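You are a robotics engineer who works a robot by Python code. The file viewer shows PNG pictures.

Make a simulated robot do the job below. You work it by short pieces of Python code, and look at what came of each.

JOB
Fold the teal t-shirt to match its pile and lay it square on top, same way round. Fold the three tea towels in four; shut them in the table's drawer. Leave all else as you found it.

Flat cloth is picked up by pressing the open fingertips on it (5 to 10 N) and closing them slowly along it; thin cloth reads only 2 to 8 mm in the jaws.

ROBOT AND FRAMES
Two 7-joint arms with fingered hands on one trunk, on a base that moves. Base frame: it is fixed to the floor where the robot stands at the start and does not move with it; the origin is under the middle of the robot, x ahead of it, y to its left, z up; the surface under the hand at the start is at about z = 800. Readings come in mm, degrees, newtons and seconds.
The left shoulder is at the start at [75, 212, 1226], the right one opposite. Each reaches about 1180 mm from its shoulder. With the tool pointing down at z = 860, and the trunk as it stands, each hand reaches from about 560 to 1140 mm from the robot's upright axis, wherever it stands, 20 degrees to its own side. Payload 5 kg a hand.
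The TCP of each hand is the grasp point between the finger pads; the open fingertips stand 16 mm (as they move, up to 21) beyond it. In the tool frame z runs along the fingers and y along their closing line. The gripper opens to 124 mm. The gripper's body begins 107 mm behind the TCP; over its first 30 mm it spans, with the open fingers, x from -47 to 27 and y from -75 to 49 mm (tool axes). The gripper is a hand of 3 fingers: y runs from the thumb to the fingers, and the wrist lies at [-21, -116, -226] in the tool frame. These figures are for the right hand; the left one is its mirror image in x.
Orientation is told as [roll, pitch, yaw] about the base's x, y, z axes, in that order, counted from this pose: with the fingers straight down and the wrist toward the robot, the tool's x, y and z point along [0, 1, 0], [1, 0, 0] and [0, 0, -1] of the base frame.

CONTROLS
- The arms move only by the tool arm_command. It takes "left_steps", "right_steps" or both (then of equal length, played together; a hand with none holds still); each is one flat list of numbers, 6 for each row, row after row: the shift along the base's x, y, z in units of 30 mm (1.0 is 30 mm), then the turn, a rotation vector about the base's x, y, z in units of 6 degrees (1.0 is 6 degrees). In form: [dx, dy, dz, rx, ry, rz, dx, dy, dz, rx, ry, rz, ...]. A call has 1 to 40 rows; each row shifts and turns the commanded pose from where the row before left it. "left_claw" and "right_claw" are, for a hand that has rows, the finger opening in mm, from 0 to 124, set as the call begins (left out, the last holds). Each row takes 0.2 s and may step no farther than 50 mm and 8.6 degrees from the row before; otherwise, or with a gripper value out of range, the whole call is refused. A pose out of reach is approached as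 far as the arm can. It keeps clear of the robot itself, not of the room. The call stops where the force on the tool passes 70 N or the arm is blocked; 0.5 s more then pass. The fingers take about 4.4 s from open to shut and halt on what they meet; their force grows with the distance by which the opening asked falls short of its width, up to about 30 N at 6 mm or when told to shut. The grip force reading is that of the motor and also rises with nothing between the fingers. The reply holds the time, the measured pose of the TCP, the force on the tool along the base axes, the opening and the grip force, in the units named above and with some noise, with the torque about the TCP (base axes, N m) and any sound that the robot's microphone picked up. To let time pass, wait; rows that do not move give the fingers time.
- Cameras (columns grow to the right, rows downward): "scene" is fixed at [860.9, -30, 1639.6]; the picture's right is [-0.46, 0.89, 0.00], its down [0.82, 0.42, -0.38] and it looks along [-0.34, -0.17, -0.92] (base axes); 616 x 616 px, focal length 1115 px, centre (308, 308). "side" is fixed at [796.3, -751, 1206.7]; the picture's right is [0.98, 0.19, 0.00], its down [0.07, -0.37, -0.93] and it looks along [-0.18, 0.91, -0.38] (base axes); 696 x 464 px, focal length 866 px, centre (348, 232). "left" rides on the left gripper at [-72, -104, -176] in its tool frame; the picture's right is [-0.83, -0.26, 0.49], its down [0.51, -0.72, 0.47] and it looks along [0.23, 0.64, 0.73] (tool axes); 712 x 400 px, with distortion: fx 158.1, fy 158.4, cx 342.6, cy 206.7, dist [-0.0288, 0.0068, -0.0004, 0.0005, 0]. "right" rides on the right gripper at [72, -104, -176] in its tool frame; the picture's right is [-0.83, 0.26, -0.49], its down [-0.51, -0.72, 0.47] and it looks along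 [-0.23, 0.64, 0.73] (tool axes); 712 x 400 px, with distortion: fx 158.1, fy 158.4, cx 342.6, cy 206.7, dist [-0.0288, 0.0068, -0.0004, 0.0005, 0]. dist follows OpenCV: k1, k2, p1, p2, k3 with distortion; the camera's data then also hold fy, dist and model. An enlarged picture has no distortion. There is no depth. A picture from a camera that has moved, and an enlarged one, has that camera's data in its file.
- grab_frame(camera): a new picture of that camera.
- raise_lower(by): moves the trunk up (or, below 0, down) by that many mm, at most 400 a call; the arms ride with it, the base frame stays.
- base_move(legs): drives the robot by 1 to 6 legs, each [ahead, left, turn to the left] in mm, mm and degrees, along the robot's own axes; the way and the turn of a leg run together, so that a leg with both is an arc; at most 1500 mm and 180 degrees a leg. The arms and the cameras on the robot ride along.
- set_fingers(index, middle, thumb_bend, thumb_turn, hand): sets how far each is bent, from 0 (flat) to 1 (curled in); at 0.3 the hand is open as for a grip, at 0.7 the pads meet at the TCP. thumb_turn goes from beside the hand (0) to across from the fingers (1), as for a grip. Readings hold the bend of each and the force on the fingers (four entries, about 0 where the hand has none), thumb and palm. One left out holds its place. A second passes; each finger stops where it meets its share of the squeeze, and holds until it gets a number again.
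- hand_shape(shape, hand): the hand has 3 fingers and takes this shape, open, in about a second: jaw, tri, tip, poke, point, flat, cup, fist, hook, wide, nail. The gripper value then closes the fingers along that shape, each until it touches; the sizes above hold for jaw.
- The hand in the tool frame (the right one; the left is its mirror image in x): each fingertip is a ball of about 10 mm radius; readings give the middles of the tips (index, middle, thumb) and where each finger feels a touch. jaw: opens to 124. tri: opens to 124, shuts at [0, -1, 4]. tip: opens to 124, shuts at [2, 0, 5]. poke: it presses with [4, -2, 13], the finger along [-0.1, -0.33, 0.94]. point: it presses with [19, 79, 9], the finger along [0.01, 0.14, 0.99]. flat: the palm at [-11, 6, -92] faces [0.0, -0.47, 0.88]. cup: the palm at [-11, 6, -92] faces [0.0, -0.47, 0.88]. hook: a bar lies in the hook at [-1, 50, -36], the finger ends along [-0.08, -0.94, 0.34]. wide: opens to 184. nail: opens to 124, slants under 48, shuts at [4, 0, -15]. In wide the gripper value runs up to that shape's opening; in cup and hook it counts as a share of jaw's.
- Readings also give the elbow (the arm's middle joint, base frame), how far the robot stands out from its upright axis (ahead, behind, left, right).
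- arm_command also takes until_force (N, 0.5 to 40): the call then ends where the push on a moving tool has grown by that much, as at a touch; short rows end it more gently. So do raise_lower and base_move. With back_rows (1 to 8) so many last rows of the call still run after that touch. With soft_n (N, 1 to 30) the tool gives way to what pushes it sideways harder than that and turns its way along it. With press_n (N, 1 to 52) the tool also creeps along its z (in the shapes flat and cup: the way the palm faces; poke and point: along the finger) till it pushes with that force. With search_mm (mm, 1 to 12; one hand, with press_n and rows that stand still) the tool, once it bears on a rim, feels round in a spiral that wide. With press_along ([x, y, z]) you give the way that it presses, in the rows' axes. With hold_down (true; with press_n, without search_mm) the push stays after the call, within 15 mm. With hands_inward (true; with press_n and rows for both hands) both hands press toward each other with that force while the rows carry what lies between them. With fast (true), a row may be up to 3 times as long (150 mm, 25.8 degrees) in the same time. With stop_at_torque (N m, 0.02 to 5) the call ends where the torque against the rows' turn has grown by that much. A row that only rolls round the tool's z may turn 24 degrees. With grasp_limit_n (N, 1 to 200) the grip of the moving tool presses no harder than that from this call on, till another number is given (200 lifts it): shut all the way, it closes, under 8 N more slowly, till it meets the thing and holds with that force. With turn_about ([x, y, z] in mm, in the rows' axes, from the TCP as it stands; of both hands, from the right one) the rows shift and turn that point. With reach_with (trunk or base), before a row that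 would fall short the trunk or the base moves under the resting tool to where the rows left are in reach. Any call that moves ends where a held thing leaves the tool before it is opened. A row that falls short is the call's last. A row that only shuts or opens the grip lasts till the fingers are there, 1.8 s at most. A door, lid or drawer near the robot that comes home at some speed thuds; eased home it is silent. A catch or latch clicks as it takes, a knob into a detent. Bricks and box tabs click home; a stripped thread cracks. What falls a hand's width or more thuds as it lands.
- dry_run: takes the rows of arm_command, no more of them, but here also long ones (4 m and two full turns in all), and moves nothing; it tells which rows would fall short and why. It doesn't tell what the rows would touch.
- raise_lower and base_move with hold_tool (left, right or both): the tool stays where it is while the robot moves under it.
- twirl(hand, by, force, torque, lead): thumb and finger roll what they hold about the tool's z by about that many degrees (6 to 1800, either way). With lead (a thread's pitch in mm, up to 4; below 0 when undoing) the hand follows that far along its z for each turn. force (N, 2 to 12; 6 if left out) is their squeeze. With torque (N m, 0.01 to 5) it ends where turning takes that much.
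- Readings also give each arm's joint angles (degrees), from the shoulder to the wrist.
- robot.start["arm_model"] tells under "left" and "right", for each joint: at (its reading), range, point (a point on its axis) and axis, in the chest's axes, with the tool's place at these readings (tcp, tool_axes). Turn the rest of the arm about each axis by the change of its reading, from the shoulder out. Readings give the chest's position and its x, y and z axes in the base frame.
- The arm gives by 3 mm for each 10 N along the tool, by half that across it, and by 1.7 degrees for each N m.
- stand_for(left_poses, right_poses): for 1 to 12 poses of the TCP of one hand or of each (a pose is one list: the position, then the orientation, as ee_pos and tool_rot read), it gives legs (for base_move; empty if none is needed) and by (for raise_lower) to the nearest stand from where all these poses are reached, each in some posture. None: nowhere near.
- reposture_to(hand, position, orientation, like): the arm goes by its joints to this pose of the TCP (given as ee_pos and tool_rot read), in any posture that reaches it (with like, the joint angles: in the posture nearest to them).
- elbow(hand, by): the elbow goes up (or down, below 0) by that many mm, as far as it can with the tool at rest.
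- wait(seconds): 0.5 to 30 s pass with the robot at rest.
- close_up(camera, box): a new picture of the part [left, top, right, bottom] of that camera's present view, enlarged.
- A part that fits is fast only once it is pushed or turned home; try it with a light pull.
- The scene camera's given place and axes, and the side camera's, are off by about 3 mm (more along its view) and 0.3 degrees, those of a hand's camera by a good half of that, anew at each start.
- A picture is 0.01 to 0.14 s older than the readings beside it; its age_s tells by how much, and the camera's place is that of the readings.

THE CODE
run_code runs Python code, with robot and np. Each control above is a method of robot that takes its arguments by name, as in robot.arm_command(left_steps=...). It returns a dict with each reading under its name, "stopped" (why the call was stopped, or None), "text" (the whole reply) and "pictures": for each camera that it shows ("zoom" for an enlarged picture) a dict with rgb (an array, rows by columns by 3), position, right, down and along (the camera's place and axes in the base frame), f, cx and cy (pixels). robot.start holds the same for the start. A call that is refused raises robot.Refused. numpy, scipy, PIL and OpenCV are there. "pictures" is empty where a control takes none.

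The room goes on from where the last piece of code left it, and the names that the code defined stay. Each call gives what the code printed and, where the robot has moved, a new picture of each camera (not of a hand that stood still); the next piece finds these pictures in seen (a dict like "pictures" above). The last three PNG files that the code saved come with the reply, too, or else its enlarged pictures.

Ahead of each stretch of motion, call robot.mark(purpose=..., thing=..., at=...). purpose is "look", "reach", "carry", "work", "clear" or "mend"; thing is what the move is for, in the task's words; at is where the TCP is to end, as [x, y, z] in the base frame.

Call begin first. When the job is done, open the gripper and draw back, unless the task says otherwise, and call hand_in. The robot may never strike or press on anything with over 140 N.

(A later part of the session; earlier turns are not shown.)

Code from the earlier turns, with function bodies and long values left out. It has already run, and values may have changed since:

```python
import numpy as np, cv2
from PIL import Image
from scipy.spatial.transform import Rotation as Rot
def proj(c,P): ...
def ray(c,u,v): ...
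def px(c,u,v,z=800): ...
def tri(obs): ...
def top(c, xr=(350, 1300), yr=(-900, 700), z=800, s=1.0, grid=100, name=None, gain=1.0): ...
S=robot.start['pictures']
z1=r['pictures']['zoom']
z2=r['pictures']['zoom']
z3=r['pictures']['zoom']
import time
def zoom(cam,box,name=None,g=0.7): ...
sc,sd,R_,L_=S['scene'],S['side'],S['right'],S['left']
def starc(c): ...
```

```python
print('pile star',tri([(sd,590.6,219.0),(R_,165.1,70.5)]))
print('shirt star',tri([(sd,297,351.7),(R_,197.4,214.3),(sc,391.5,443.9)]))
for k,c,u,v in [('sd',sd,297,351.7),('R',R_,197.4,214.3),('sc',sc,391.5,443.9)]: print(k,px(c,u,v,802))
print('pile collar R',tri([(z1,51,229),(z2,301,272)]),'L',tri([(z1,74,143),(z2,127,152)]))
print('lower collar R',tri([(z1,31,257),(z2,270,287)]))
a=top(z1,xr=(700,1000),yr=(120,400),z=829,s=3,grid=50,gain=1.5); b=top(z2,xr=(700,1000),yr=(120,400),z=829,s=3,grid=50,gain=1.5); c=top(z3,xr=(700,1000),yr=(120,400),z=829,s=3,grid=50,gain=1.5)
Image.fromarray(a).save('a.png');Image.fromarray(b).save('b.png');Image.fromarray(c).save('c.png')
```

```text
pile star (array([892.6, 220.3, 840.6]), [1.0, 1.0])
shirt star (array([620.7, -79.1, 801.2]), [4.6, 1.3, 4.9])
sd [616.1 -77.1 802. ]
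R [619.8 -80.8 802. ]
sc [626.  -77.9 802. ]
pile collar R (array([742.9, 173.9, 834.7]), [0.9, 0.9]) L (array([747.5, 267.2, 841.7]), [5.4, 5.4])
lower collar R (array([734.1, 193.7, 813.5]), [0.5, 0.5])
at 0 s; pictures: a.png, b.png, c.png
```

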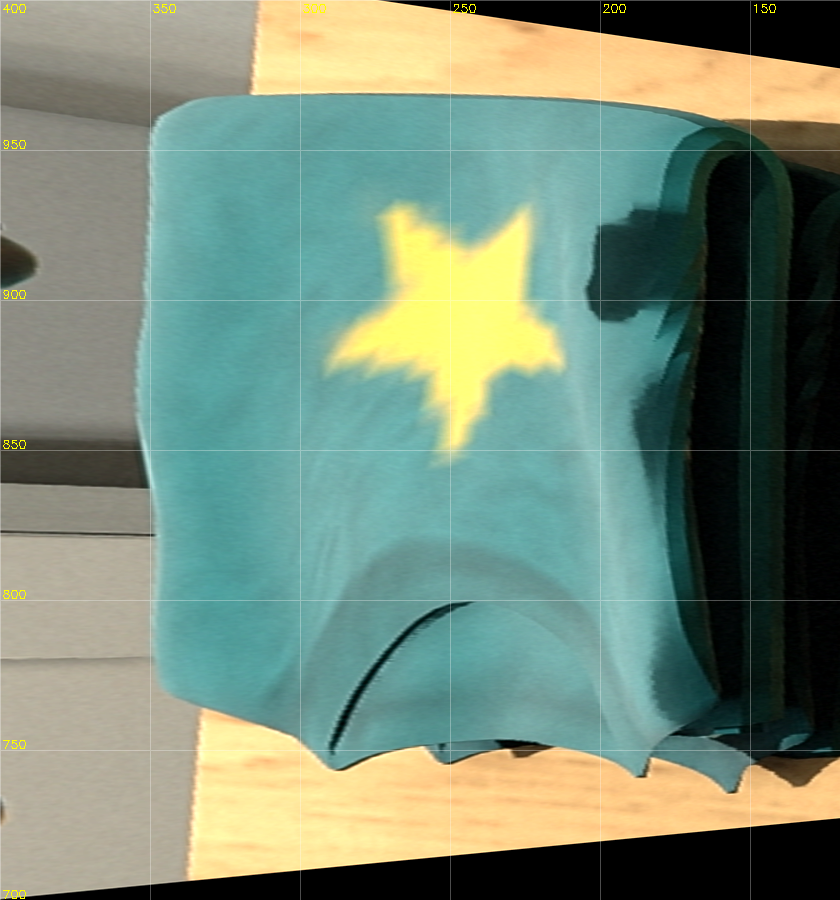

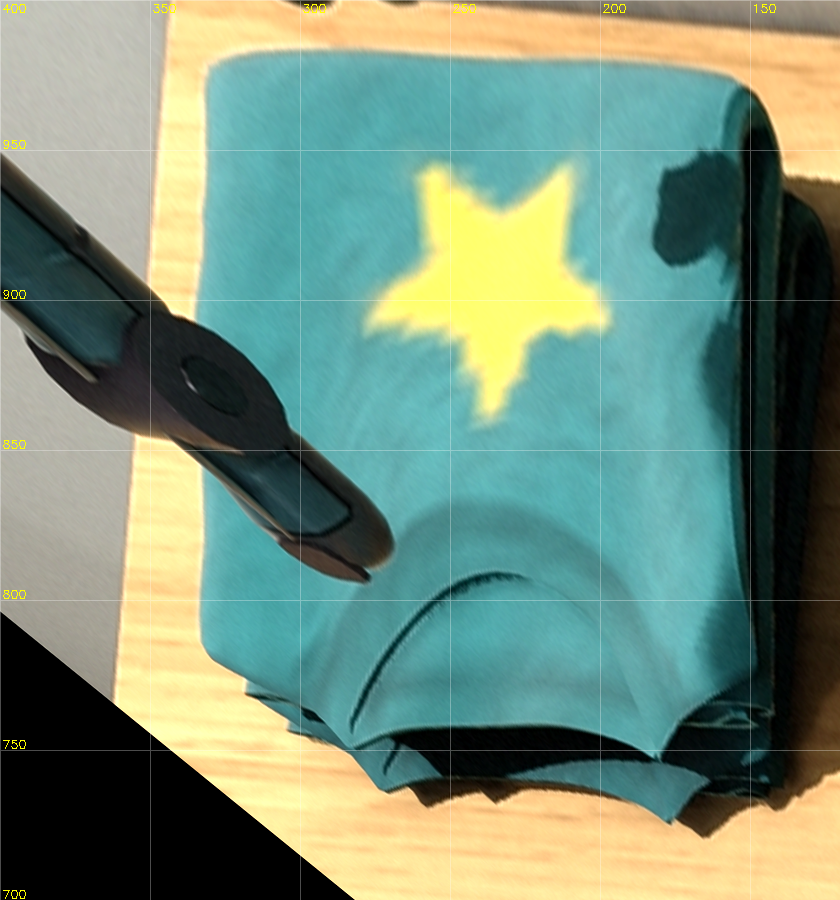

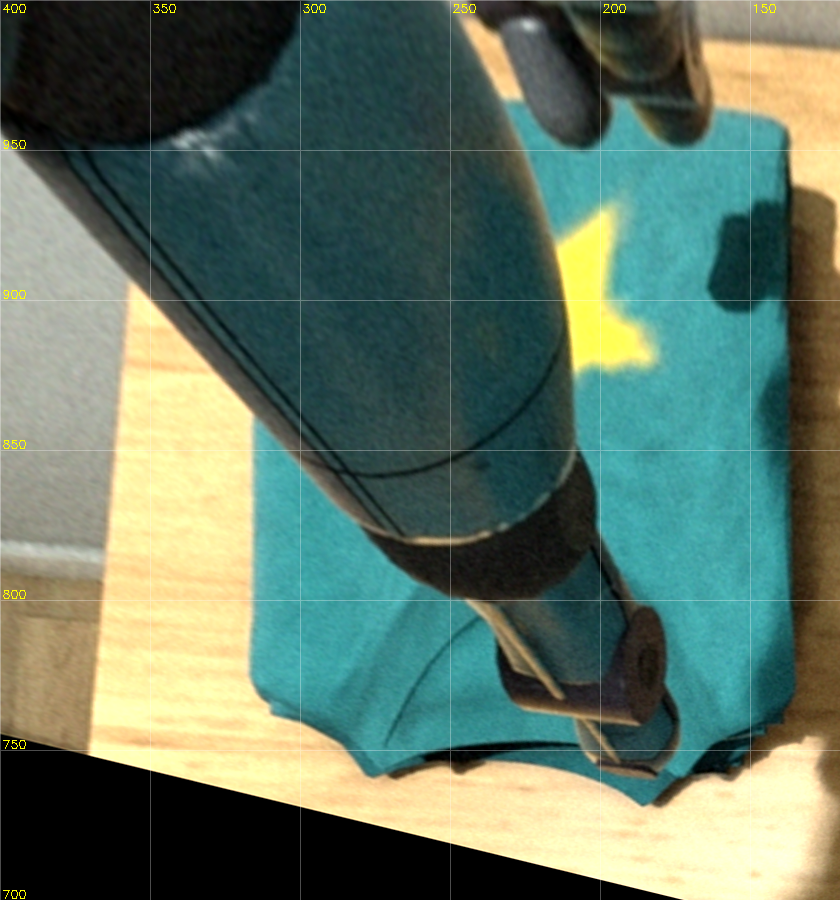

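```python
from scipy.spatial.transform import Slerp
from scipy.optimize import least_squares
R0=np.array([[0,1,0],[1,0,0],[0,0,-1.]]).T
def Rm(rpy): return Rot.from_euler('xyz',rpy,degrees=True)
def toolR(rpy): return Rm(rpy).as_matrix()@R0
st={k:v for k,v in robot.start.items() if k!='pictures'}
def upd(r,show=True):
    for k,v in r.items():
        if k!='pictures': st[k]=v
    if show: status(r)
    return r
def status(r=None):
    print('t',st['time'],'stopped:',st.get('stopped'))
    for h in ('left','right'):
        print(' ',h[0].upper(),np.round(st[h+'_ee_pos'],1).tolist(),np.round(st[h+'_tool_rot'],1).tolist(),'F',np.round(st[h+'_contact_force'],1).tolist(),'open',st[h+'_opening'],'grip',st[h+'_finger_force'],'ff',st[h+'_finger forces'],'q',np.round(st[h+'_joint angles']).astype(int).tolist())
def pose(h): return np.array(st[h+'_ee_pos'],float),np.array(st[h+'_tool_rot'],float)
def mkrows(L=None,R=None,step=45,ang=8.0,start=None):
    # L,R: equally long lists of waypoints (pos,rpy|None); returns rows for both
    W={h:w for h,w in (('left',L),('right',R)) if w is not None}
    n=len(next(iter(W.values()))); cur={}
    for h in W:
        p,o=(start[h] if start and h in start else pose(h)); cur[h]=(np.array(p,float),Rm(o))
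    rows={h:[] for h in W}
    for i in range(n):
        seg={};k=1
        s=step[i] if isinstance(step,(list,tuple)) else step
        for h in W:
            w=W[h][i]
            p=cur[h][0] if w is None or w[0] is None else np.array(w[0],float)
            o=cur[h][1] if w is None or w[1] is None else (w[1] if isinstance(w[1],Rot) else Rm(w[1]))
            d=p-cur[h][0]; rv=np.degrees((o*cur[h][1].inv()).as_rotvec()); seg[h]=(d,rv); cur[h]=(p,o)
            k=max(k,int(np.ceil(np.linalg.norm(d)/s-1e-6)),int(np.ceil(np.linalg.norm(rv)/ang-1e-6)))
        for h in W: rows[h]+=[np.r_[seg[h][0]/k/30,seg[h][1]/k/6]]*k
    return rows
def flat(rows): return [float(x) for r in rows for x in r]
def move(L=None,R=None,step=45,ang=8.0,lc=None,rc=None,still=0,show=True,**kw):
    rows=mkrows(L,R,step,ang)
    for h in rows: rows[h]=rows[h]+[np.zeros(6)]*still
    n=len(next(iter(rows.values())))
    for a in range(0,n,40):
        args={h+'_steps':flat(rows[h][a:a+40]) for h in rows}
        if lc is not None and a==0: args['left_claw']=lc
        if rc is not None and a==0: args['right_claw']=rc
        r=upd(robot.arm_command(**args,**kw),False)
        if r['stopped']: break
    if show: status()
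    extra=[l for l in r['text'].split('\n') if not any(l.startswith(k) for k in ('time','left_','right_','trunk travel','robot x','stands out','chest','at '))]
    if extra: print('  >>',extra)
    return r
def dry(L=None,R=None,step=45,ang=8.0):
    rows=mkrows(L,R,step,ang); n=len(next(iter(rows.values())))
    if n>40: rows=mkrows(L,R,4000,170)
    r=robot.dry_run(**{h+'_steps':flat(rows[h]) for h in rows}); print(n,r['text']); return r
AM=robot.start['arm_model']
def fk(h,q,chest=None,pts=False):
    m=AM[h]; cp,ca=chest if chest else (np.array(st['chest position']),np.array(st['chest axes']).T)
    Rr=np.eye(3); t=np.zeros(3); P=[]
    for i in range(7):
        a=np.array(m['axis'][i]); p=np.array(m['point'][i]); P.append(cp+ca@(Rr@p+t))
        Ri=Rot.from_rotvec(a/np.linalg.norm(a)*np.radians(q[i]-m['at'][i])).as_matrix()
        t=t+Rr@(p-Ri@p); Rr=Rr@Ri
    pos=cp+ca@(Rr@np.array(m['tcp'])+t); Rt=ca@Rr@np.array(m['tool_axes']).T
    return (pos,Rt,np.array(P)) if pts else (pos,Rt)
def ik(h,p,rpy,q0=None,chest=None,w=0.05,margin=4):
    q0=np.array(st[h+'_joint angles'] if q0 is None else q0,float); Rt=toolR(rpy) if not isinstance(rpy,Rot) else rpy.as_matrix()@R0
    lo,hi=np.array(AM[h]['range']).T; lo=lo+margin; hi=hi-margin
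    def f(q):
        a,b=fk(h,q,chest); return np.r_[a-p,np.degrees(Rot.from_matrix(b@Rt.T).as_rotvec())*3,w*(q-q0)]
    s=least_squares(f,np.clip(q0,lo+.1,hi-.1),bounds=(lo,hi)); return s.x,np.linalg.norm(s.fun[:6])
for h in('left','right'): print(fk(h,st[h+'_joint angles'],pts=True))
# shirt frame
O=np.array([471.5,-45.5]); th=np.radians(-11.6); U=np.array([np.cos(th),np.sin(th)]); V=np.array([-np.sin(th),np.cos(th)])
def sh(u,v,z): return np.r_[O+u*U+v*V,z]
for n,p in dict(hemL=(948,26),hemR=(880,-306),slvR=(527,-325),slvRb=(628,-290),pitR=(620,-251),slvL=(634,191),collL=(482,8),collR=(460,-99),star=(623,-79),shR=(483,-193)).items(): print(n,np.round([(p-O)@U,(p-O)@V],1))
dry(L=[(sh(428,-85,830),[0,0,-101.6])],R=[(sh(50,-85,830),[0,0,78.4])])
dry(R=[(sh(428,-85,830),[0,0,78.4])],L=[(sh(50,-85,830),[0,0,-101.6])])
```

```text
(array([815.46653767, 152.766284  , 915.51827326]), array([[-5.49058466e-04,  9.99981107e-01, -5.63103908e-03],
       [ 1.00000176e+00,  5.28747019e-04, -1.75990628e-03],
       [-1.72342144e-03, -5.63495758e-03, -9.99981520e-01]]), array([[  74.624     ,  128.1       , 1226.044     ],
       [  74.624     ,  211.9       , 1226.044     ],
       [ 158.32799631,  253.67189337, 1117.21089725],
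       [ 382.7024861 ,  338.95848166,  880.94070766],
       [ 502.68492732,  291.4676261 ,  948.7994929 ],
       [ 700.91646212,  174.43274819, 1141.64018045],
       [ 733.78412337,  174.41700245, 1097.56277515]]))
(array([ 607.53353781, -319.57429018, 1013.29803322]), array([[ 0.00160706,  1.00003775,  0.00404614],
       [ 0.99999682, -0.00168544,  0.00312414],
       [ 0.00309156,  0.00404362, -1.00003564]]), array([[  74.624     , -127.8       , 1226.044     ],
       [  74.624     , -211.5       , 1226.044     ],
       [ 106.0398595 , -342.54888101, 1176.53321594],
       [ 213.87406953, -642.81449908, 1068.86744209],
       [ 322.40167976, -560.32204842, 1120.47609267],
       [ 490.83580375, -341.36055944, 1238.28064722],
       [ 524.14218793, -341.32830978, 1194.45491091]]))
hemL [452.4 165.9]
hemR [ 452.5 -173. ]
slvR [ 110.6 -262.6]
slvRb [ 202.5 -208. ]
pitR [ 186.8 -171.4]
slvL [111.6 264.3]
collL [-0.5 54.5]
collR [ -0.5 -54.7]
star [155.1  -2.4]
shR [  40.9 -142.2]
13 right hand would fall short: row 12, 13 (row 12: joint 3, 7 at its end (1 is at the shoulder); short by 20.0 mm and 6.0 degrees; another posture of the arm reaches the last pose; with reach_with the robot looks for a place from which the rows are in reach)
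left fingertips at the last pose, as now bent (base frame): [[851.0, -283.0, 825.0], [875.0, -288.0, 824.0], [888.0, -144.0, 828.0]]
right fingertips at the last pose, as now bent (base frame): [[509.0, -68.0, 827.0], [534.0, -72.0, 826.0], [489.0, -210.0, 828.0]]
13 right hand would fall short: row 7, 8, 9, 10, 11, 12, 13 (row 7: joint 7 at its end (1 is at the shoulder); short by 22.0 mm and 5.0 degrees; another posture of the arm reaches the last pose; with reach_with the robot looks for a place from which the rows are in reach)
left fingertips at the last pose, as now bent (base frame): [[480.0, -206.0, 825.0], [505.0, -211.0, 824.0], [518.0, -68.0, 828.0]]
right fingertips at the last pose, as now bent (base frame): [[880.0, -143.0, 827.0], [904.0, -147.0, 826.0], [860.0, -285.0, 828.0]]
at 0 s; pictures: scene, side
```

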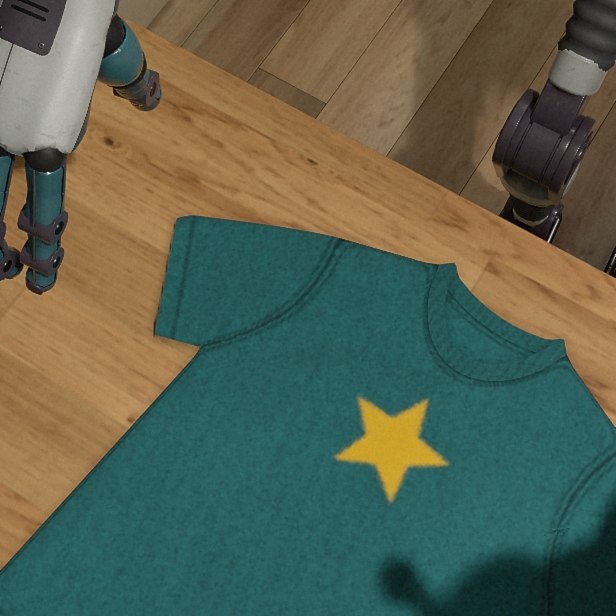

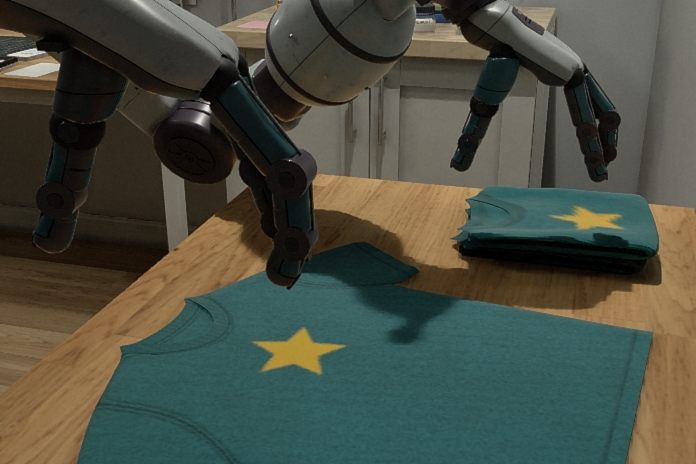

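```python
rng=np.random.default_rng(0)
def chest_at(dx=0,dy=0,dz=0,yaw=0):
    cp=np.array(st['chest position'],float); ca=np.array(st['chest axes']).T; Rz=Rm([0,0,yaw]).as_matrix()
    b=np.r_[st['robot x, y, heading'][:2],0]
    return (b+Rz@(cp-b)+[dx,dy,dz],Rz@ca)
def sols(h,p,o,chest=None,n=14):
    lo,hi=np.array(AM[h]['range']).T; out=[]
    for i in range(n):
        q0=np.array([rng.uniform(20,110),rng.uniform(10,90),rng.uniform(-60,40),rng.uniform(40,130),rng.uniform(-140,140),rng.choice([-70,70]),rng.uniform(-140,140)])
        q,e=ik(h,p,o,q0,chest,w=0.02,margin=1)
        if e<2: out.append((round(float(min((q-lo).min(),(hi-q).min()))),np.round(q).astype(int).tolist(),np.round(fk(h,q,chest,True)[2][3]).astype(int).tolist()))
    out.sort(key=lambda a:-a[0]); return out
t0=time.time()
for name,h,p,o in [('Rnear-r','right',sh(50,-85,820),[0,0,78.4]),('Rnear-l','right',sh(50,85,820),[0,0,78.4]),('Lfar-r','left',sh(428,-85,820),[0,0,-101.6]),('Lfar-l','left',sh(428,85,820),[0,0,-101.6]),
                   ('Lnear-r','left',sh(50,-85,820),[0,0,-101.6]),('Lnear-l','left',sh(50,85,820),[0,0,-101.6]),('Rfar-r','right',sh(428,-85,820),[0,0,78.4]),('Rfar-l','right',sh(428,85,820),[0,0,78.4])]:
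    s=sols(h,p,o); print(name,p.round()); 
    for a in [x for x in s if x[1][5]<0][:2]+[x for x in s if x[1][5]>0][:2]: print('   ',a)
print(time.time()-t0)
```

```text
Rnear-r [ 503. -139.  820.]
    (15, [46, 49, -30, 129, 72, -75, -28], [204, -563, 927])
    (15, [67, 62, -57, 129, 78, -58, -23], [248, -620, 1043])
    (15, [68, 62, -59, 129, -102, 57, 157], [249, -621, 1048])
    (15, [36, 28, -11, 129, -117, 98, 143], [169, -433, 811])
Rnear-l [538.  28. 820.]
    (22, [72, 39, -61, 122, 64, -68, -9], [359, -486, 954])
    (22, [75, 40, -65, 122, 64, -65, -7], [368, -494, 973])
    (10, [56, 28, -41, 122, -123, 84, 162], [302, -415, 856])
    (4, [66, 36, -54, 122, -118, 73, 168], [341, -468, 920])
Lfar-r [ 874. -215.  820.]
    (11, [101, -12, -62, 20, 91, -75, -79], [521, 82, 1109])
    (10, [100, -13, -52, 20, 82, -77, -79], [519, 78, 1103])
    (12, [108, -11, -100, 20, -49, 69, 98], [529, 86, 1136])
    (11, [110, -12, -113, 20, -34, 67, 96], [530, 83, 1147])
Lfar-l [908. -48. 820.]
    (26, [100, 3, -62, 29, 95, -80, -83], [535, 204, 1092])
    (24, [97, 1, -49, 29, 82, -84, -83], [530, 193, 1077])
    (27, [110, 4, -102, 29, -45, 71, 92], [548, 211, 1147])
    (26, [100, 3, -60, 29, -87, 81, 97], [535, 202, 1090])
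Lnear-r [ 503. -139.  820.]
    (30, [76, 24, -66, 114, 71, -73, -25], [417, 379, 935])
    (30, [77, 25, -67, 114, 72, -72, -25], [422, 383, 943])
    (22, [65, 18, -53, 114, -115, 86, 150], [368, 334, 866])
    (18, [75, 24, -65, 114, -109, 75, 154], [413, 376, 928])
Lnear-l [538.  28. 820.]
    (27, [77, 44, -64, 117, 85, -69, -40], [362, 519, 995])
    (27, [59, 33, -40, 117, 76, -88, -43], [313, 450, 884])
    (27, [77, 43, -63, 117, -95, 70, 140], [362, 518, 993])
    (27, [76, 43, -62, 117, -95, 70, 140], [360, 516, 988])
Rfar-r [ 874. -215.  820.]
    (49, [97, 37, -73, 62, 106, -66, -64], [453, -473, 1090])
    (36, [85, 31, -46, 62, 86, -79, -62], [442, -437, 1015])
    (51, [99, 38, -78, 62, -70, 64, 116], [456, -476, 1104])
    (40, [88, 34, -54, 62, -88, 75, 118], [445, -452, 1038])
Rfar-l [908. -48. 820.]
    (45, [100, 22, -76, 54, 103, -62, -57], [510, -361, 1092])
    (42, [92, 19, -58, 54, 87, -71, -56], [498, -341, 1042])
    (39, [88, 16, -47, 54, -102, 76, 124], [492, -321, 1016])
    (34, [85, 12, -34, 54, -113, 81, 122], [484, -292, 990])
6.504556894302368
at 0 s; pictures: none, as the robot has not moved
```

```python
q0=np.array(st['right_joint angles'])
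for tgt,o in [([760,-220,1000],[0,0,60]),([800,-160,980],[0,0,78.4]),([700,-280,1020],[0,0,30])]:
    q1,e=ik('right',np.array(tgt),o,[90,40,-70,80,95,-65,-40]); print(tgt,q1.round(),round(e,2))
    print([fk('right',q0+(q1-q0)*s)[0].round().astype(int).tolist() for s in np.linspace(0,1,9)])
dry(L=[(sh(52,89,880),[0,0,-101.6]),(sh(52,89,828),None),(sh(52,-80,985),None)])
```

```text
[760, -220, 1000] [ 99.  55. -63.  98.  93. -67. -21.] 0.04
[[608, -320, 1013], [592, -180, 1051], [592, -100, 1164], [649, -103, 1285], [757, -165, 1338], [863, -234, 1290], [909, -269, 1170], [867, -256, 1051], [760, -220, 1000]]
[800, -160, 980] [100.  43. -64.  85. 100. -73. -42.] 0.01
[[608, -320, 1013], [601, -175, 1051], [615, -96, 1170], [690, -106, 1291], [814, -173, 1331], [928, -234, 1261], [968, -247, 1125], [914, -211, 1010], [800, -160, 980]]
[700, -280, 1020] [ 95.  67. -59. 115.  76. -66.  16.] 0.1
[[608, -320, 1013], [586, -184, 1054], [574, -104, 1160], [610, -99, 1276], [694, -153, 1338], [783, -226, 1310], [826, -278, 1210], [795, -293, 1094], [700, -280, 1020]]
21 every row is in reach
left fingertips at the last pose, as now bent (base frame): [[484.0, -203.0, 981.0], [508.0, -208.0, 980.0], [521.0, -64.0, 984.0]]
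at 0 s; pictures: scene, side
```

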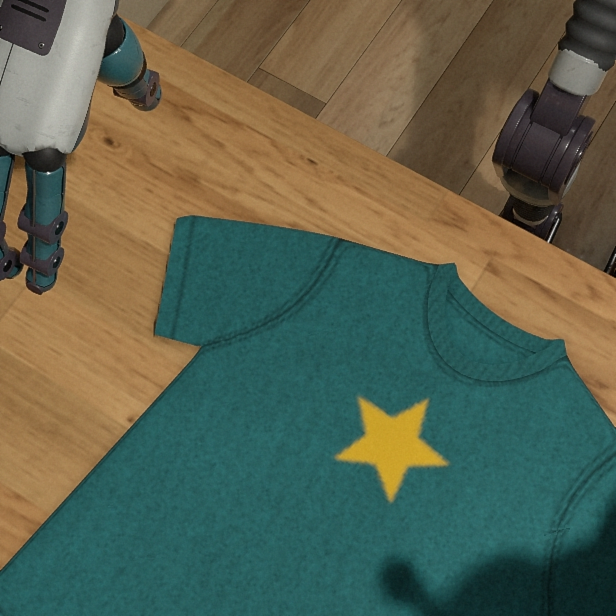

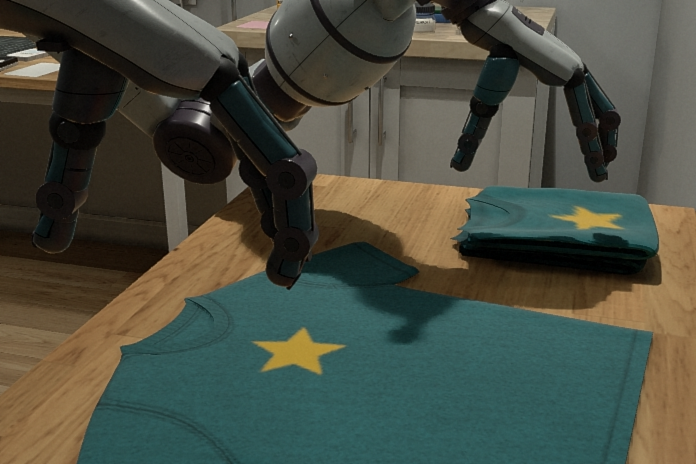

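```python
robot.mark(purpose='reach',thing='teal t-shirt',at=sh(420,89,820).tolist())
tgt=[710,-270,1010];o=[0,0,35]
q1,e=ik('right',np.array(tgt),o,[88,55,-55,110,80,-66,5]); print(q1.round(),e)
try:
    r=upd(robot.reposture_to(hand='right',position=tgt,orientation=o,like=q1.tolist()))
except robot.Refused as ex: print('refused',ex)
```

```text
[ 89.  63. -53. 113.  76. -68.   9.] 0.010700760924829956
t 6.5 stopped: None
  L [815.1, 151.5, 915.3] [-0.1, 0.3, -0.1] F [0.0, -0.4, 0.0] open 123.7 grip 0.1 ff [0.1, 0.0, 0.1, 0.0, 0.1, 0.0] q [66, 17, -20, 102, 16, -97, 23]
  R [709.9, -270.1, 1009.6] [0.2, 0.0, 35.1] F [0.2, -0.2, 0.0] open 123.9 grip 0.0 ff [0.1, 0.0, 0.0, 0.1, 0.1, 0.1] q [88, 63, -51, 112, 76, -69, 9]
at 7 s; pictures: scene, right, side
```

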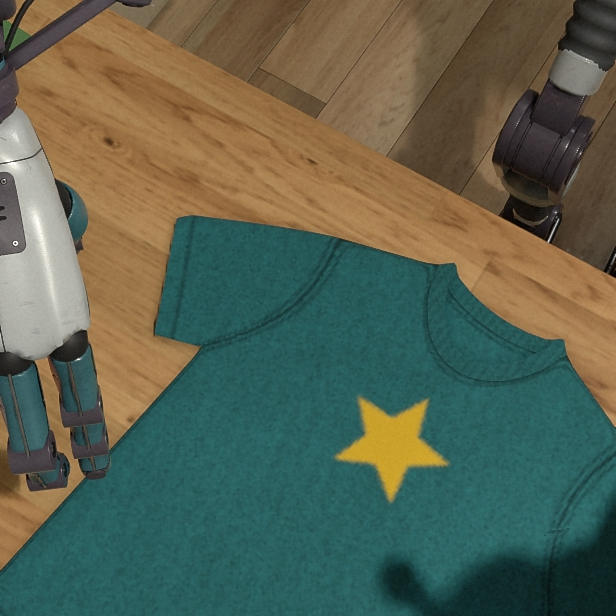

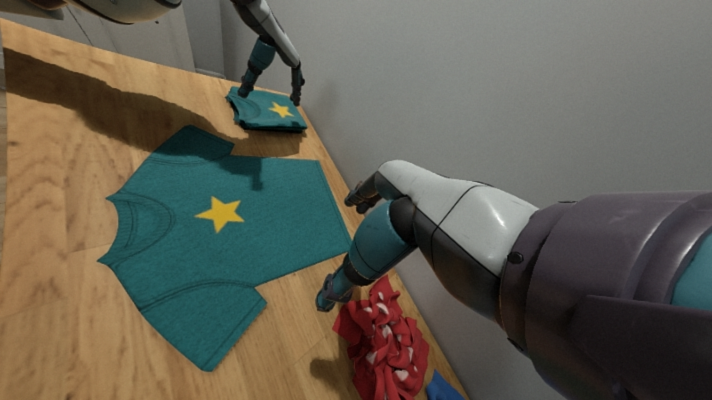

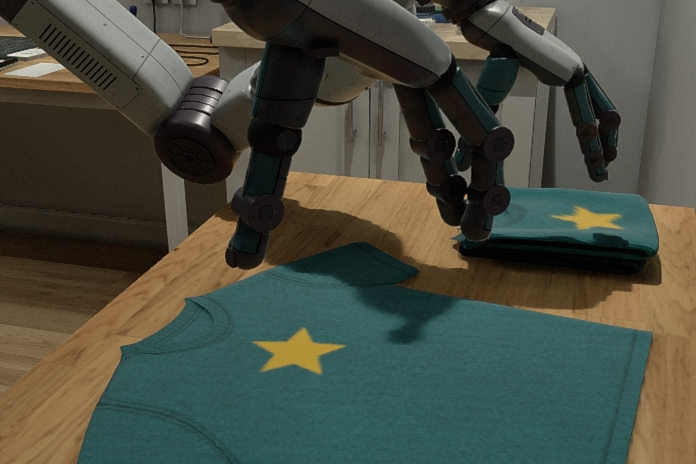

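```python
YL=[0,0,-101.6]; YR=[0,0,78.4]
robot.mark(purpose='reach',thing='teal t-shirt',at=sh(52,89,820).tolist())
Lw=[([640,70,925],[0,0,-65]),(sh(52,89,845),YL)]
Rw=[([830,-150,940],[0,0,62]),(sh(420,89,845),YR)]
r=move(L=Lw,R=Rw,lc=50,rc=50,step=35,ang=7)
print(st['left_elbow'],st['right_elbow'],st['left_fingertips'],st['right_fingertips'])
```

```text
t 10.7 stopped: None
  L [541.1, 31.0, 844.8] [-0.1, 0.0, -101.7] F [-0.1, 0.0, -0.1] open 50.2 grip 0.1 ff [0.0, 0.1, 0.0, 0.0, 0.0, 0.1] q [56, 27, -32, 118, 73, -97, -43]
  R [900.4, -42.7, 845.4] [-0.2, 0.0, 78.5] F [0.2, -0.1, -0.1] open 51.0 grip 0.1 ff [0.0, 0.0, 0.0, 0.0, 0.1, 0.1] q [94, 21, -59, 58, 88, -70, -53]
  >> ["left joints allow a turn about the tool's z of: [160.0, -160.0]", "right joints allow a turn about the tool's z of: [190.0, -40.0]"]
[308.0, 412.0, 858.0] [498.9, -352.9, 1053.0] [[-8.0, 34.3, 5.1], [15.3, 35.1, 4.3], [-0.9, -35.9, 2.8]] [[8.0, 34.5, 5.5], [-16.2, 35.2, 4.8], [0.0, -35.9, 2.9]]
at 11 s; pictures: scene, right, left, side
```

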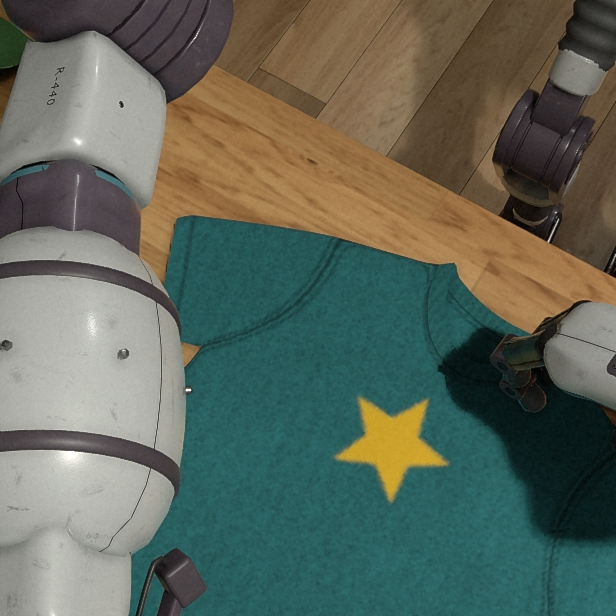

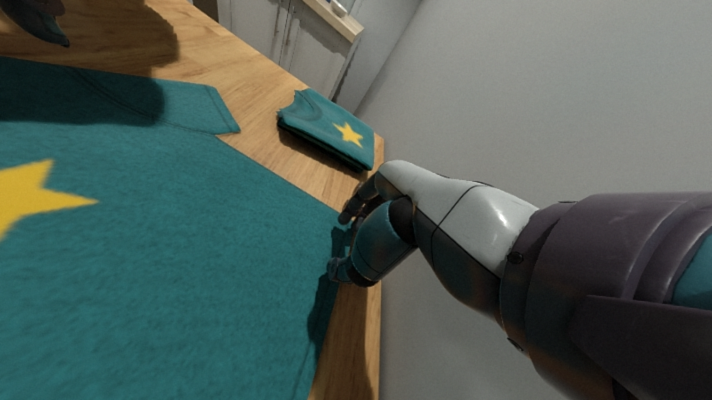

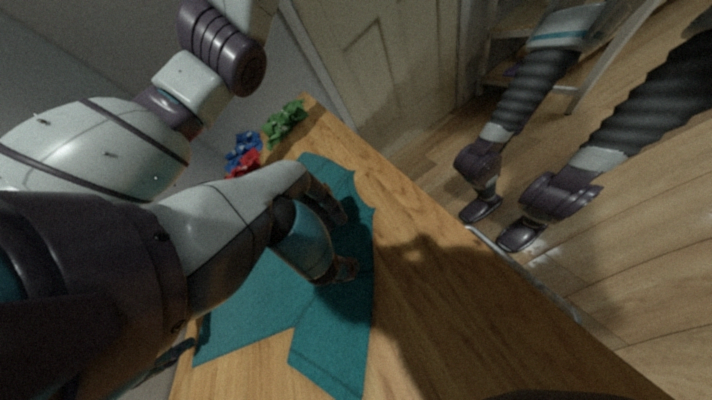

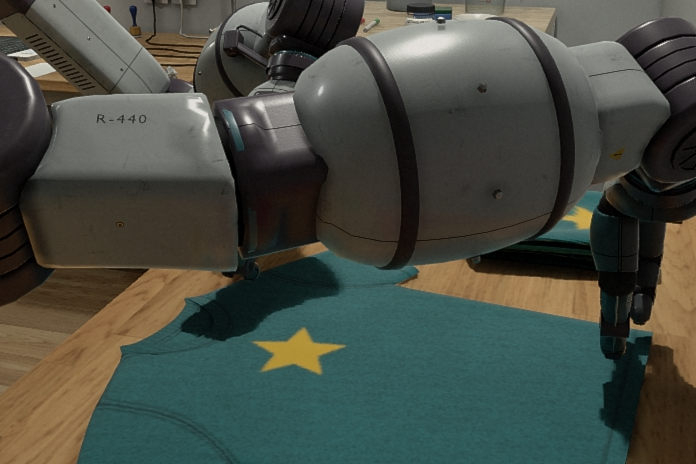

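```python
def tips(h):
    p,o=pose(h); return p+np.array(st[h+'_fingertips'])@toolR(o).T
def topm(c,xr,yr,z=801,s=3,grid=50,pts=(),name=None,g=0.7):
    im=top(c,xr,yr,z,s,grid); im=np.clip(255*(im/255.)**g,0,255).astype(np.uint8)
    for p in pts: cv2.circle(im,(int((yr[1]-p[1])*s),int((xr[1]-p[0])*s)),4,(255,0,255),-1)
    if name: Image.fromarray(im).save(name)
    return im
a=topm(seen['left'],(450,720),(-80,220),pts=tips('left'),name='a.png')
b=topm(seen['right'],(760,1030),(-200,100),pts=tips('right'),name='b.png')
```

```text
at 11 s; pictures: a.png, b.png
```

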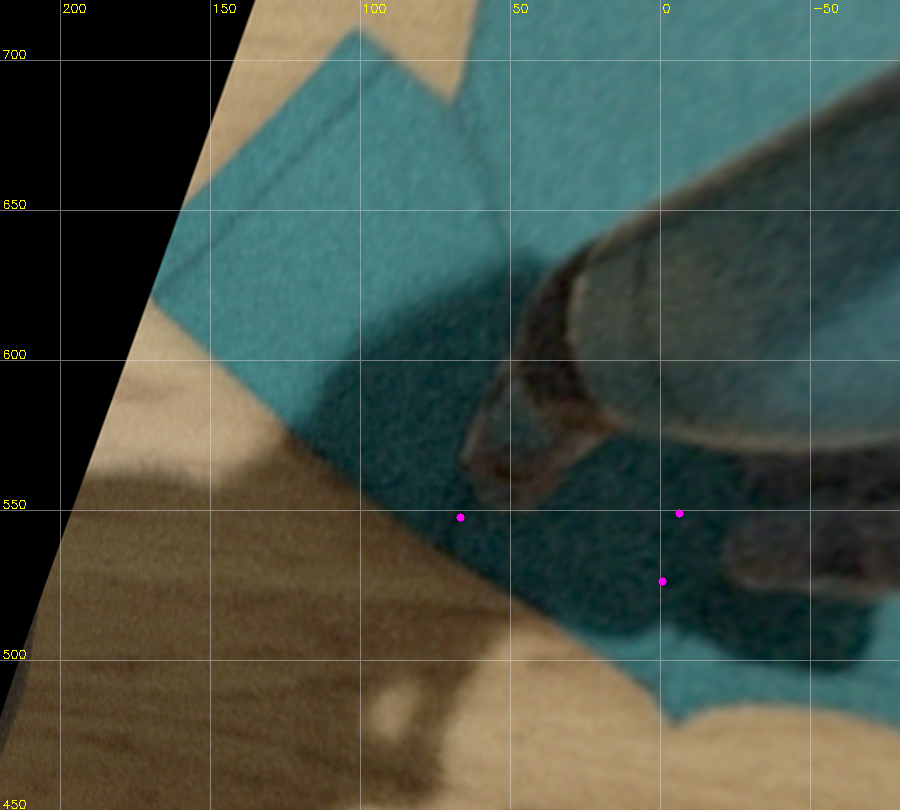

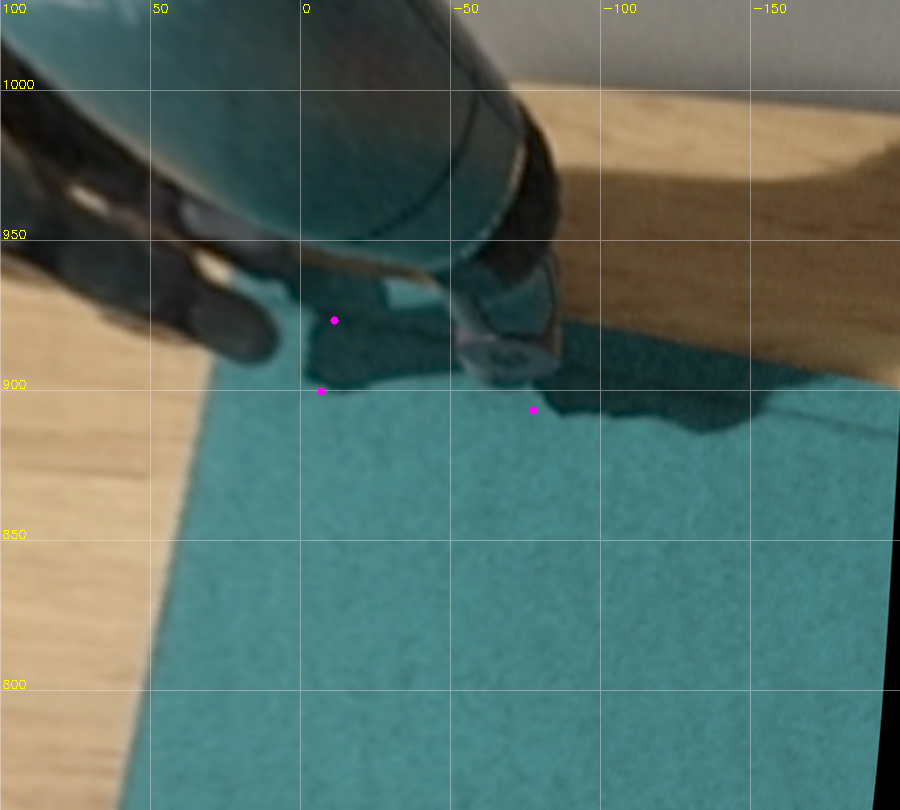

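```python
def ztips(cam,h,half=40,name=None,g=0.5):
    c=robot.grab_frame(camera=cam)['pictures'][cam]; T=tips(h); uv=proj(c,T).mean(0); H,W=c['rgb'].shape[:2]
    l=int(np.clip(uv[0]-half*W/H,0,W-2*half*W/H)); t=int(np.clip(uv[1]-half,0,H-2*half))
    z=zoom(cam,[l,t,int(l+2*half*W/H),t+2*half]); im=np.clip(255*(z['rgb']/255.)**g,0,255).astype(np.uint8).copy()
    for p in T:
        q=proj(z,p); d=(p-z['position'])@z['along']; cv2.circle(im,(int(q[0]),int(q[1])),int(10*z['f']/d),(255,0,255),1)
    if name: Image.fromarray(im).save(name)
    return im
ztips('scene','left',70,'a.png'); ztips('left','left',60,'b.png'); ztips('side','right',50,'c.png');
```

```text
at 11 s; pictures: a.png, b.png, c.png
```

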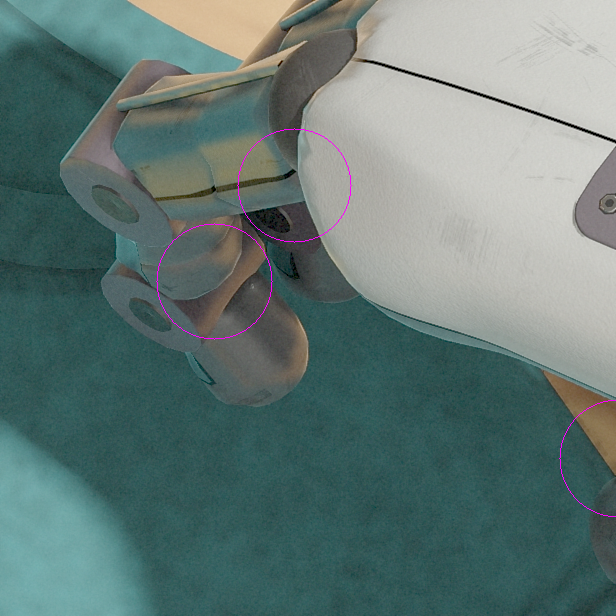

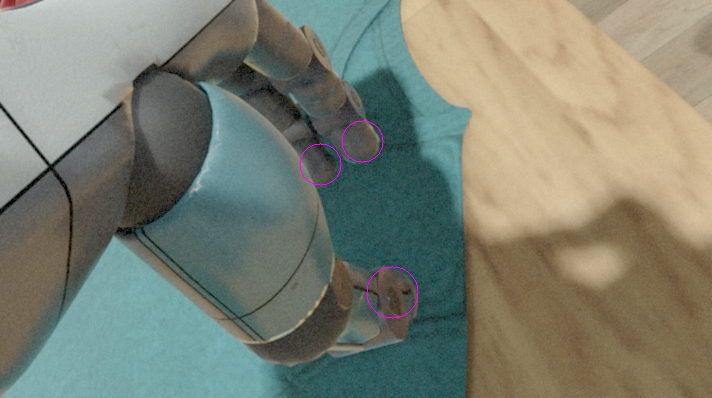

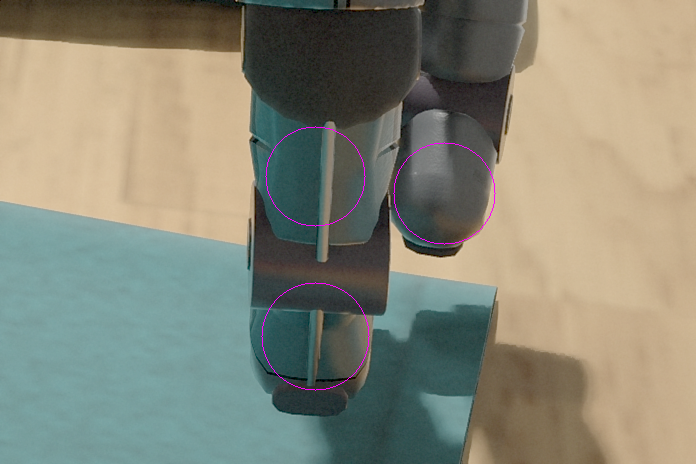

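```python
OFF={'left':np.array([3.,11,0]),'right':np.array([3.,2,0])}
def cl(p): return np.array(p,float)-OFF['left']
def cr(p): return np.array(p,float)-OFF['right']
move(L=[(cl(sh(54,89,822)),YL)],R=[(cr(sh(420,89,822)),YR)],step=14)
Z=lambda n:[0.0]*(6*n)
def hold(n,hands='LR',lc=None,rc=None,show=True,**kw):
    a={}
    if 'L' in hands: a['left_steps']=Z(n)
    if 'R' in hands: a['right_steps']=Z(n)
    if lc is not None: a['left_claw']=lc
    if rc is not None: a['right_claw']=rc
    r=upd(robot.arm_command(**a,**kw),show)
    extra=[l for l in r['text'].split('\n') if not any(l.startswith(k) for k in ('time','left_','right_','trunk travel','robot x','stands out','chest','at ','left joints','right joints'))]
    if extra and show: print('  >>',extra)
    return r
hold(5,press_n=7)
```

```text
t 11.6 stopped: None
  L [538.7, 19.0, 822.5] [-0.1, 0.0, -101.7] F [-0.2, 0.0, 0.1] open 50.2 grip 0.0 ff [0.0, 0.1, 0.1, 0.0, 0.0, 0.0] q [55, 26, -34, 116, 71, -95, -44]
  R [898.5, -45.1, 822.1] [-0.2, -0.1, 78.5] F [0.2, 0.2, 0.5] open 51.0 grip 0.1 ff [0.0, 0.0, 0.1, 0.1, 0.1, 0.1] q [92, 21, -59, 58, 88, -69, -54]
  >> ["left joints allow a turn about the tool's z of: [170.0, -170.0]", "right joints allow a turn about the tool's z of: [190.0, -40.0]"]
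t 12.9 stopped: None
  L [538.9, 19.9, 815.2] [0.1, -0.2, -101.7] F [0.3, -0.1, 7.9] open 50.2 grip 0.0 ff [0.1, 0.0, 0.0, 0.1, 0.0, 0.1] q [55, 26, -34, 116, 71, -94, -46]
  R [897.7, -43.9, 821.3] [-0.3, 0.1, 78.4] F [-0.2, -0.7, 7.4] open 48.6 grip 0.1 ff [0.0, 0.1, 0.0, 0.0, 0.0, 0.0] q [92, 20, -59, 57, 87, -69, -54]
at 13 s; pictures: scene, right, left, side
```

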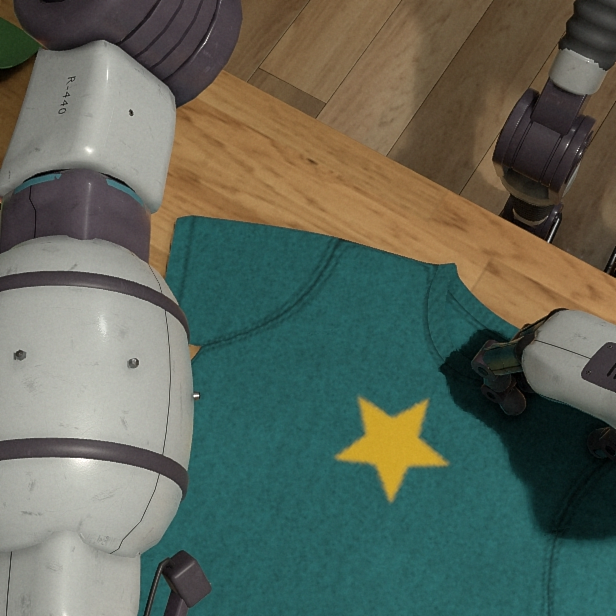

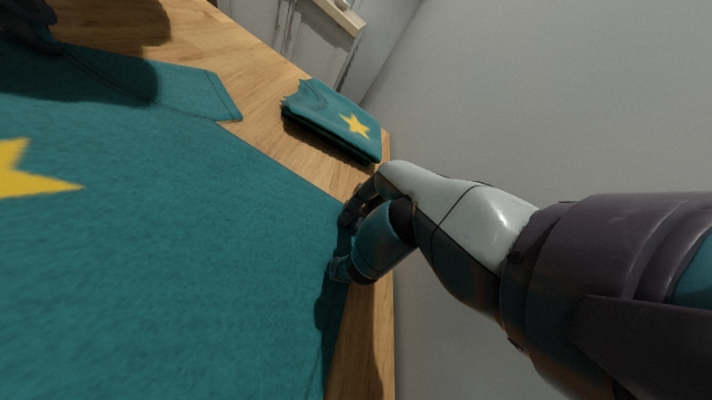

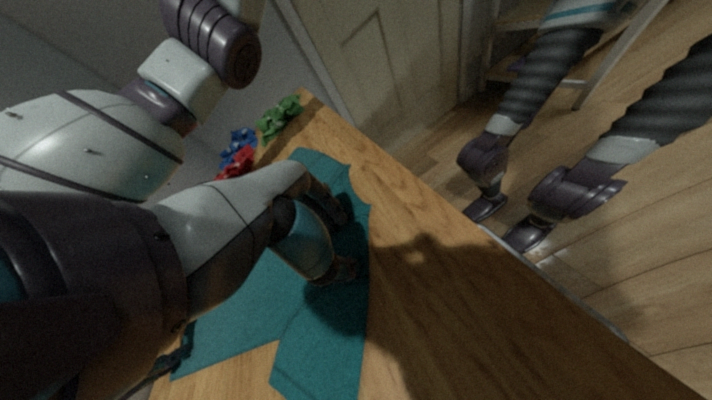

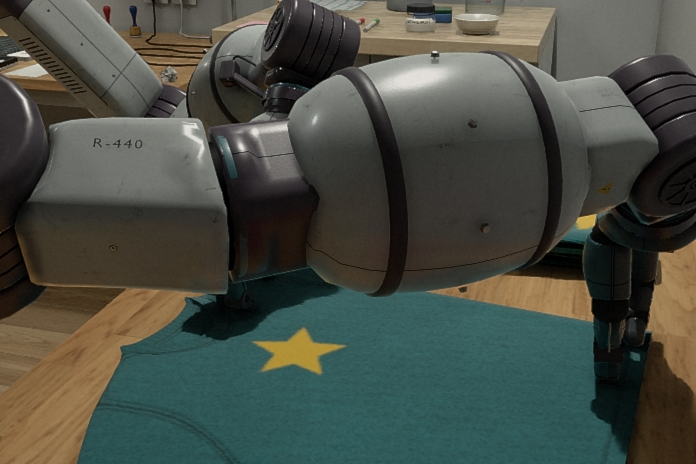

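```python
r=hold(10,lc=0,rc=0,press_n=7); print(r['text'])
ztips('left','left',60,'a.png'); ztips('right','right',60,'b.png'); ztips('side','right',60,'c.png');
```

```text
t 17.5 stopped: None
  L [539.8, 19.7, 815.7] [0.1, 0.0, -101.7] F [1.7, -0.3, 6.6] open 0.0 grip 29.6 ff [0.0, 0.1, 0.0, 0.0, 0.1, 0.0] q [55, 26, -34, 116, 71, -95, -45]
  R [897.9, -43.8, 821.1] [-0.3, 0.0, 78.5] F [-0.4, 0.5, 8.0] open 0.0 grip 29.7 ff [0.0, 0.0, 0.0, 0.1, 0.1, 0.0] q [92, 20, -59, 57, 87, -69, -54]
time: 17.5
left_ee_pos: [539.8, 19.7, 815.7]
left_tool_rot: [0.1, 0.0, -101.7]
left_contact_force: [1.7, -0.3, 6.6]
left_mean force: [1.62, -0.88, 6.75]
left_torque: [0.06, 0.01, -0.02]
left_opening: 0.0
left_finger_force: 29.6
left_shape: jaw
left_bend: [0.7, 0.71, 0.7, 1.0]
left_finger forces: [0.0, 0.1, 0.0, 0.0, 0.1, 0.0]
left_fingertips: [[-11.1, 6.6, 5.3], [17.9, 3.1, 4.8], [0.1, -12.2, 3.8]]
left_joint angles: [54.9, 26.4, -33.9, 116.0, 71.0, -94.6, -45.4]
left_elbow: [298.0, 406.9, 848.9]
right_ee_pos: [897.9, -43.8, 821.1]
right_tool_rot: [-0.3, 0.0, 78.5]
right_contact_force: [-0.4, 0.5, 8.0]
right_mean force: [-0.56, 0.32, 6.76]
right_torque: [-0.1, 0.04, -0.01]
right_opening: 0.0
right_finger_force: 29.7
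right_shape: jaw
right_bend: [0.69, 0.72, 0.7, 1.0]
right_finger forces: [0.0, 0.0, 0.0, 0.1, 0.1, 0.0]
right_fingertips: [[8.6, 4.5, 5.4], [-15.9, 1.0, 4.8], [0.4, -12.8, 5.0]]
right_joint angles: [92.1, 20.5, -59.1, 57.2, 87.3, -69.4, -54.0]
right_elbow: [494.8, -350.2, 1041.1]
left joints allow a turn about the tool's z of: [170.0, -170.0]
right joints allow a turn about the tool's z of: [190.0, -40.0]
trunk travel left (down, up): [-421.0, 143.0]
robot x, y, heading: [2.4, 0.8, -0.1]
stands out: [950.0, 260.0, 500.0, 450.0]
chest position: [55.7, -0.1, 1235.9]
chest axes: [[0.882, 0.0, -0.4713], [0.0, 1.0, -0.0001], [0.4713, 0.0001, 0.882]]
at 19 s; pictures: scene, right, left, side, a.png, b.png, c.png
```

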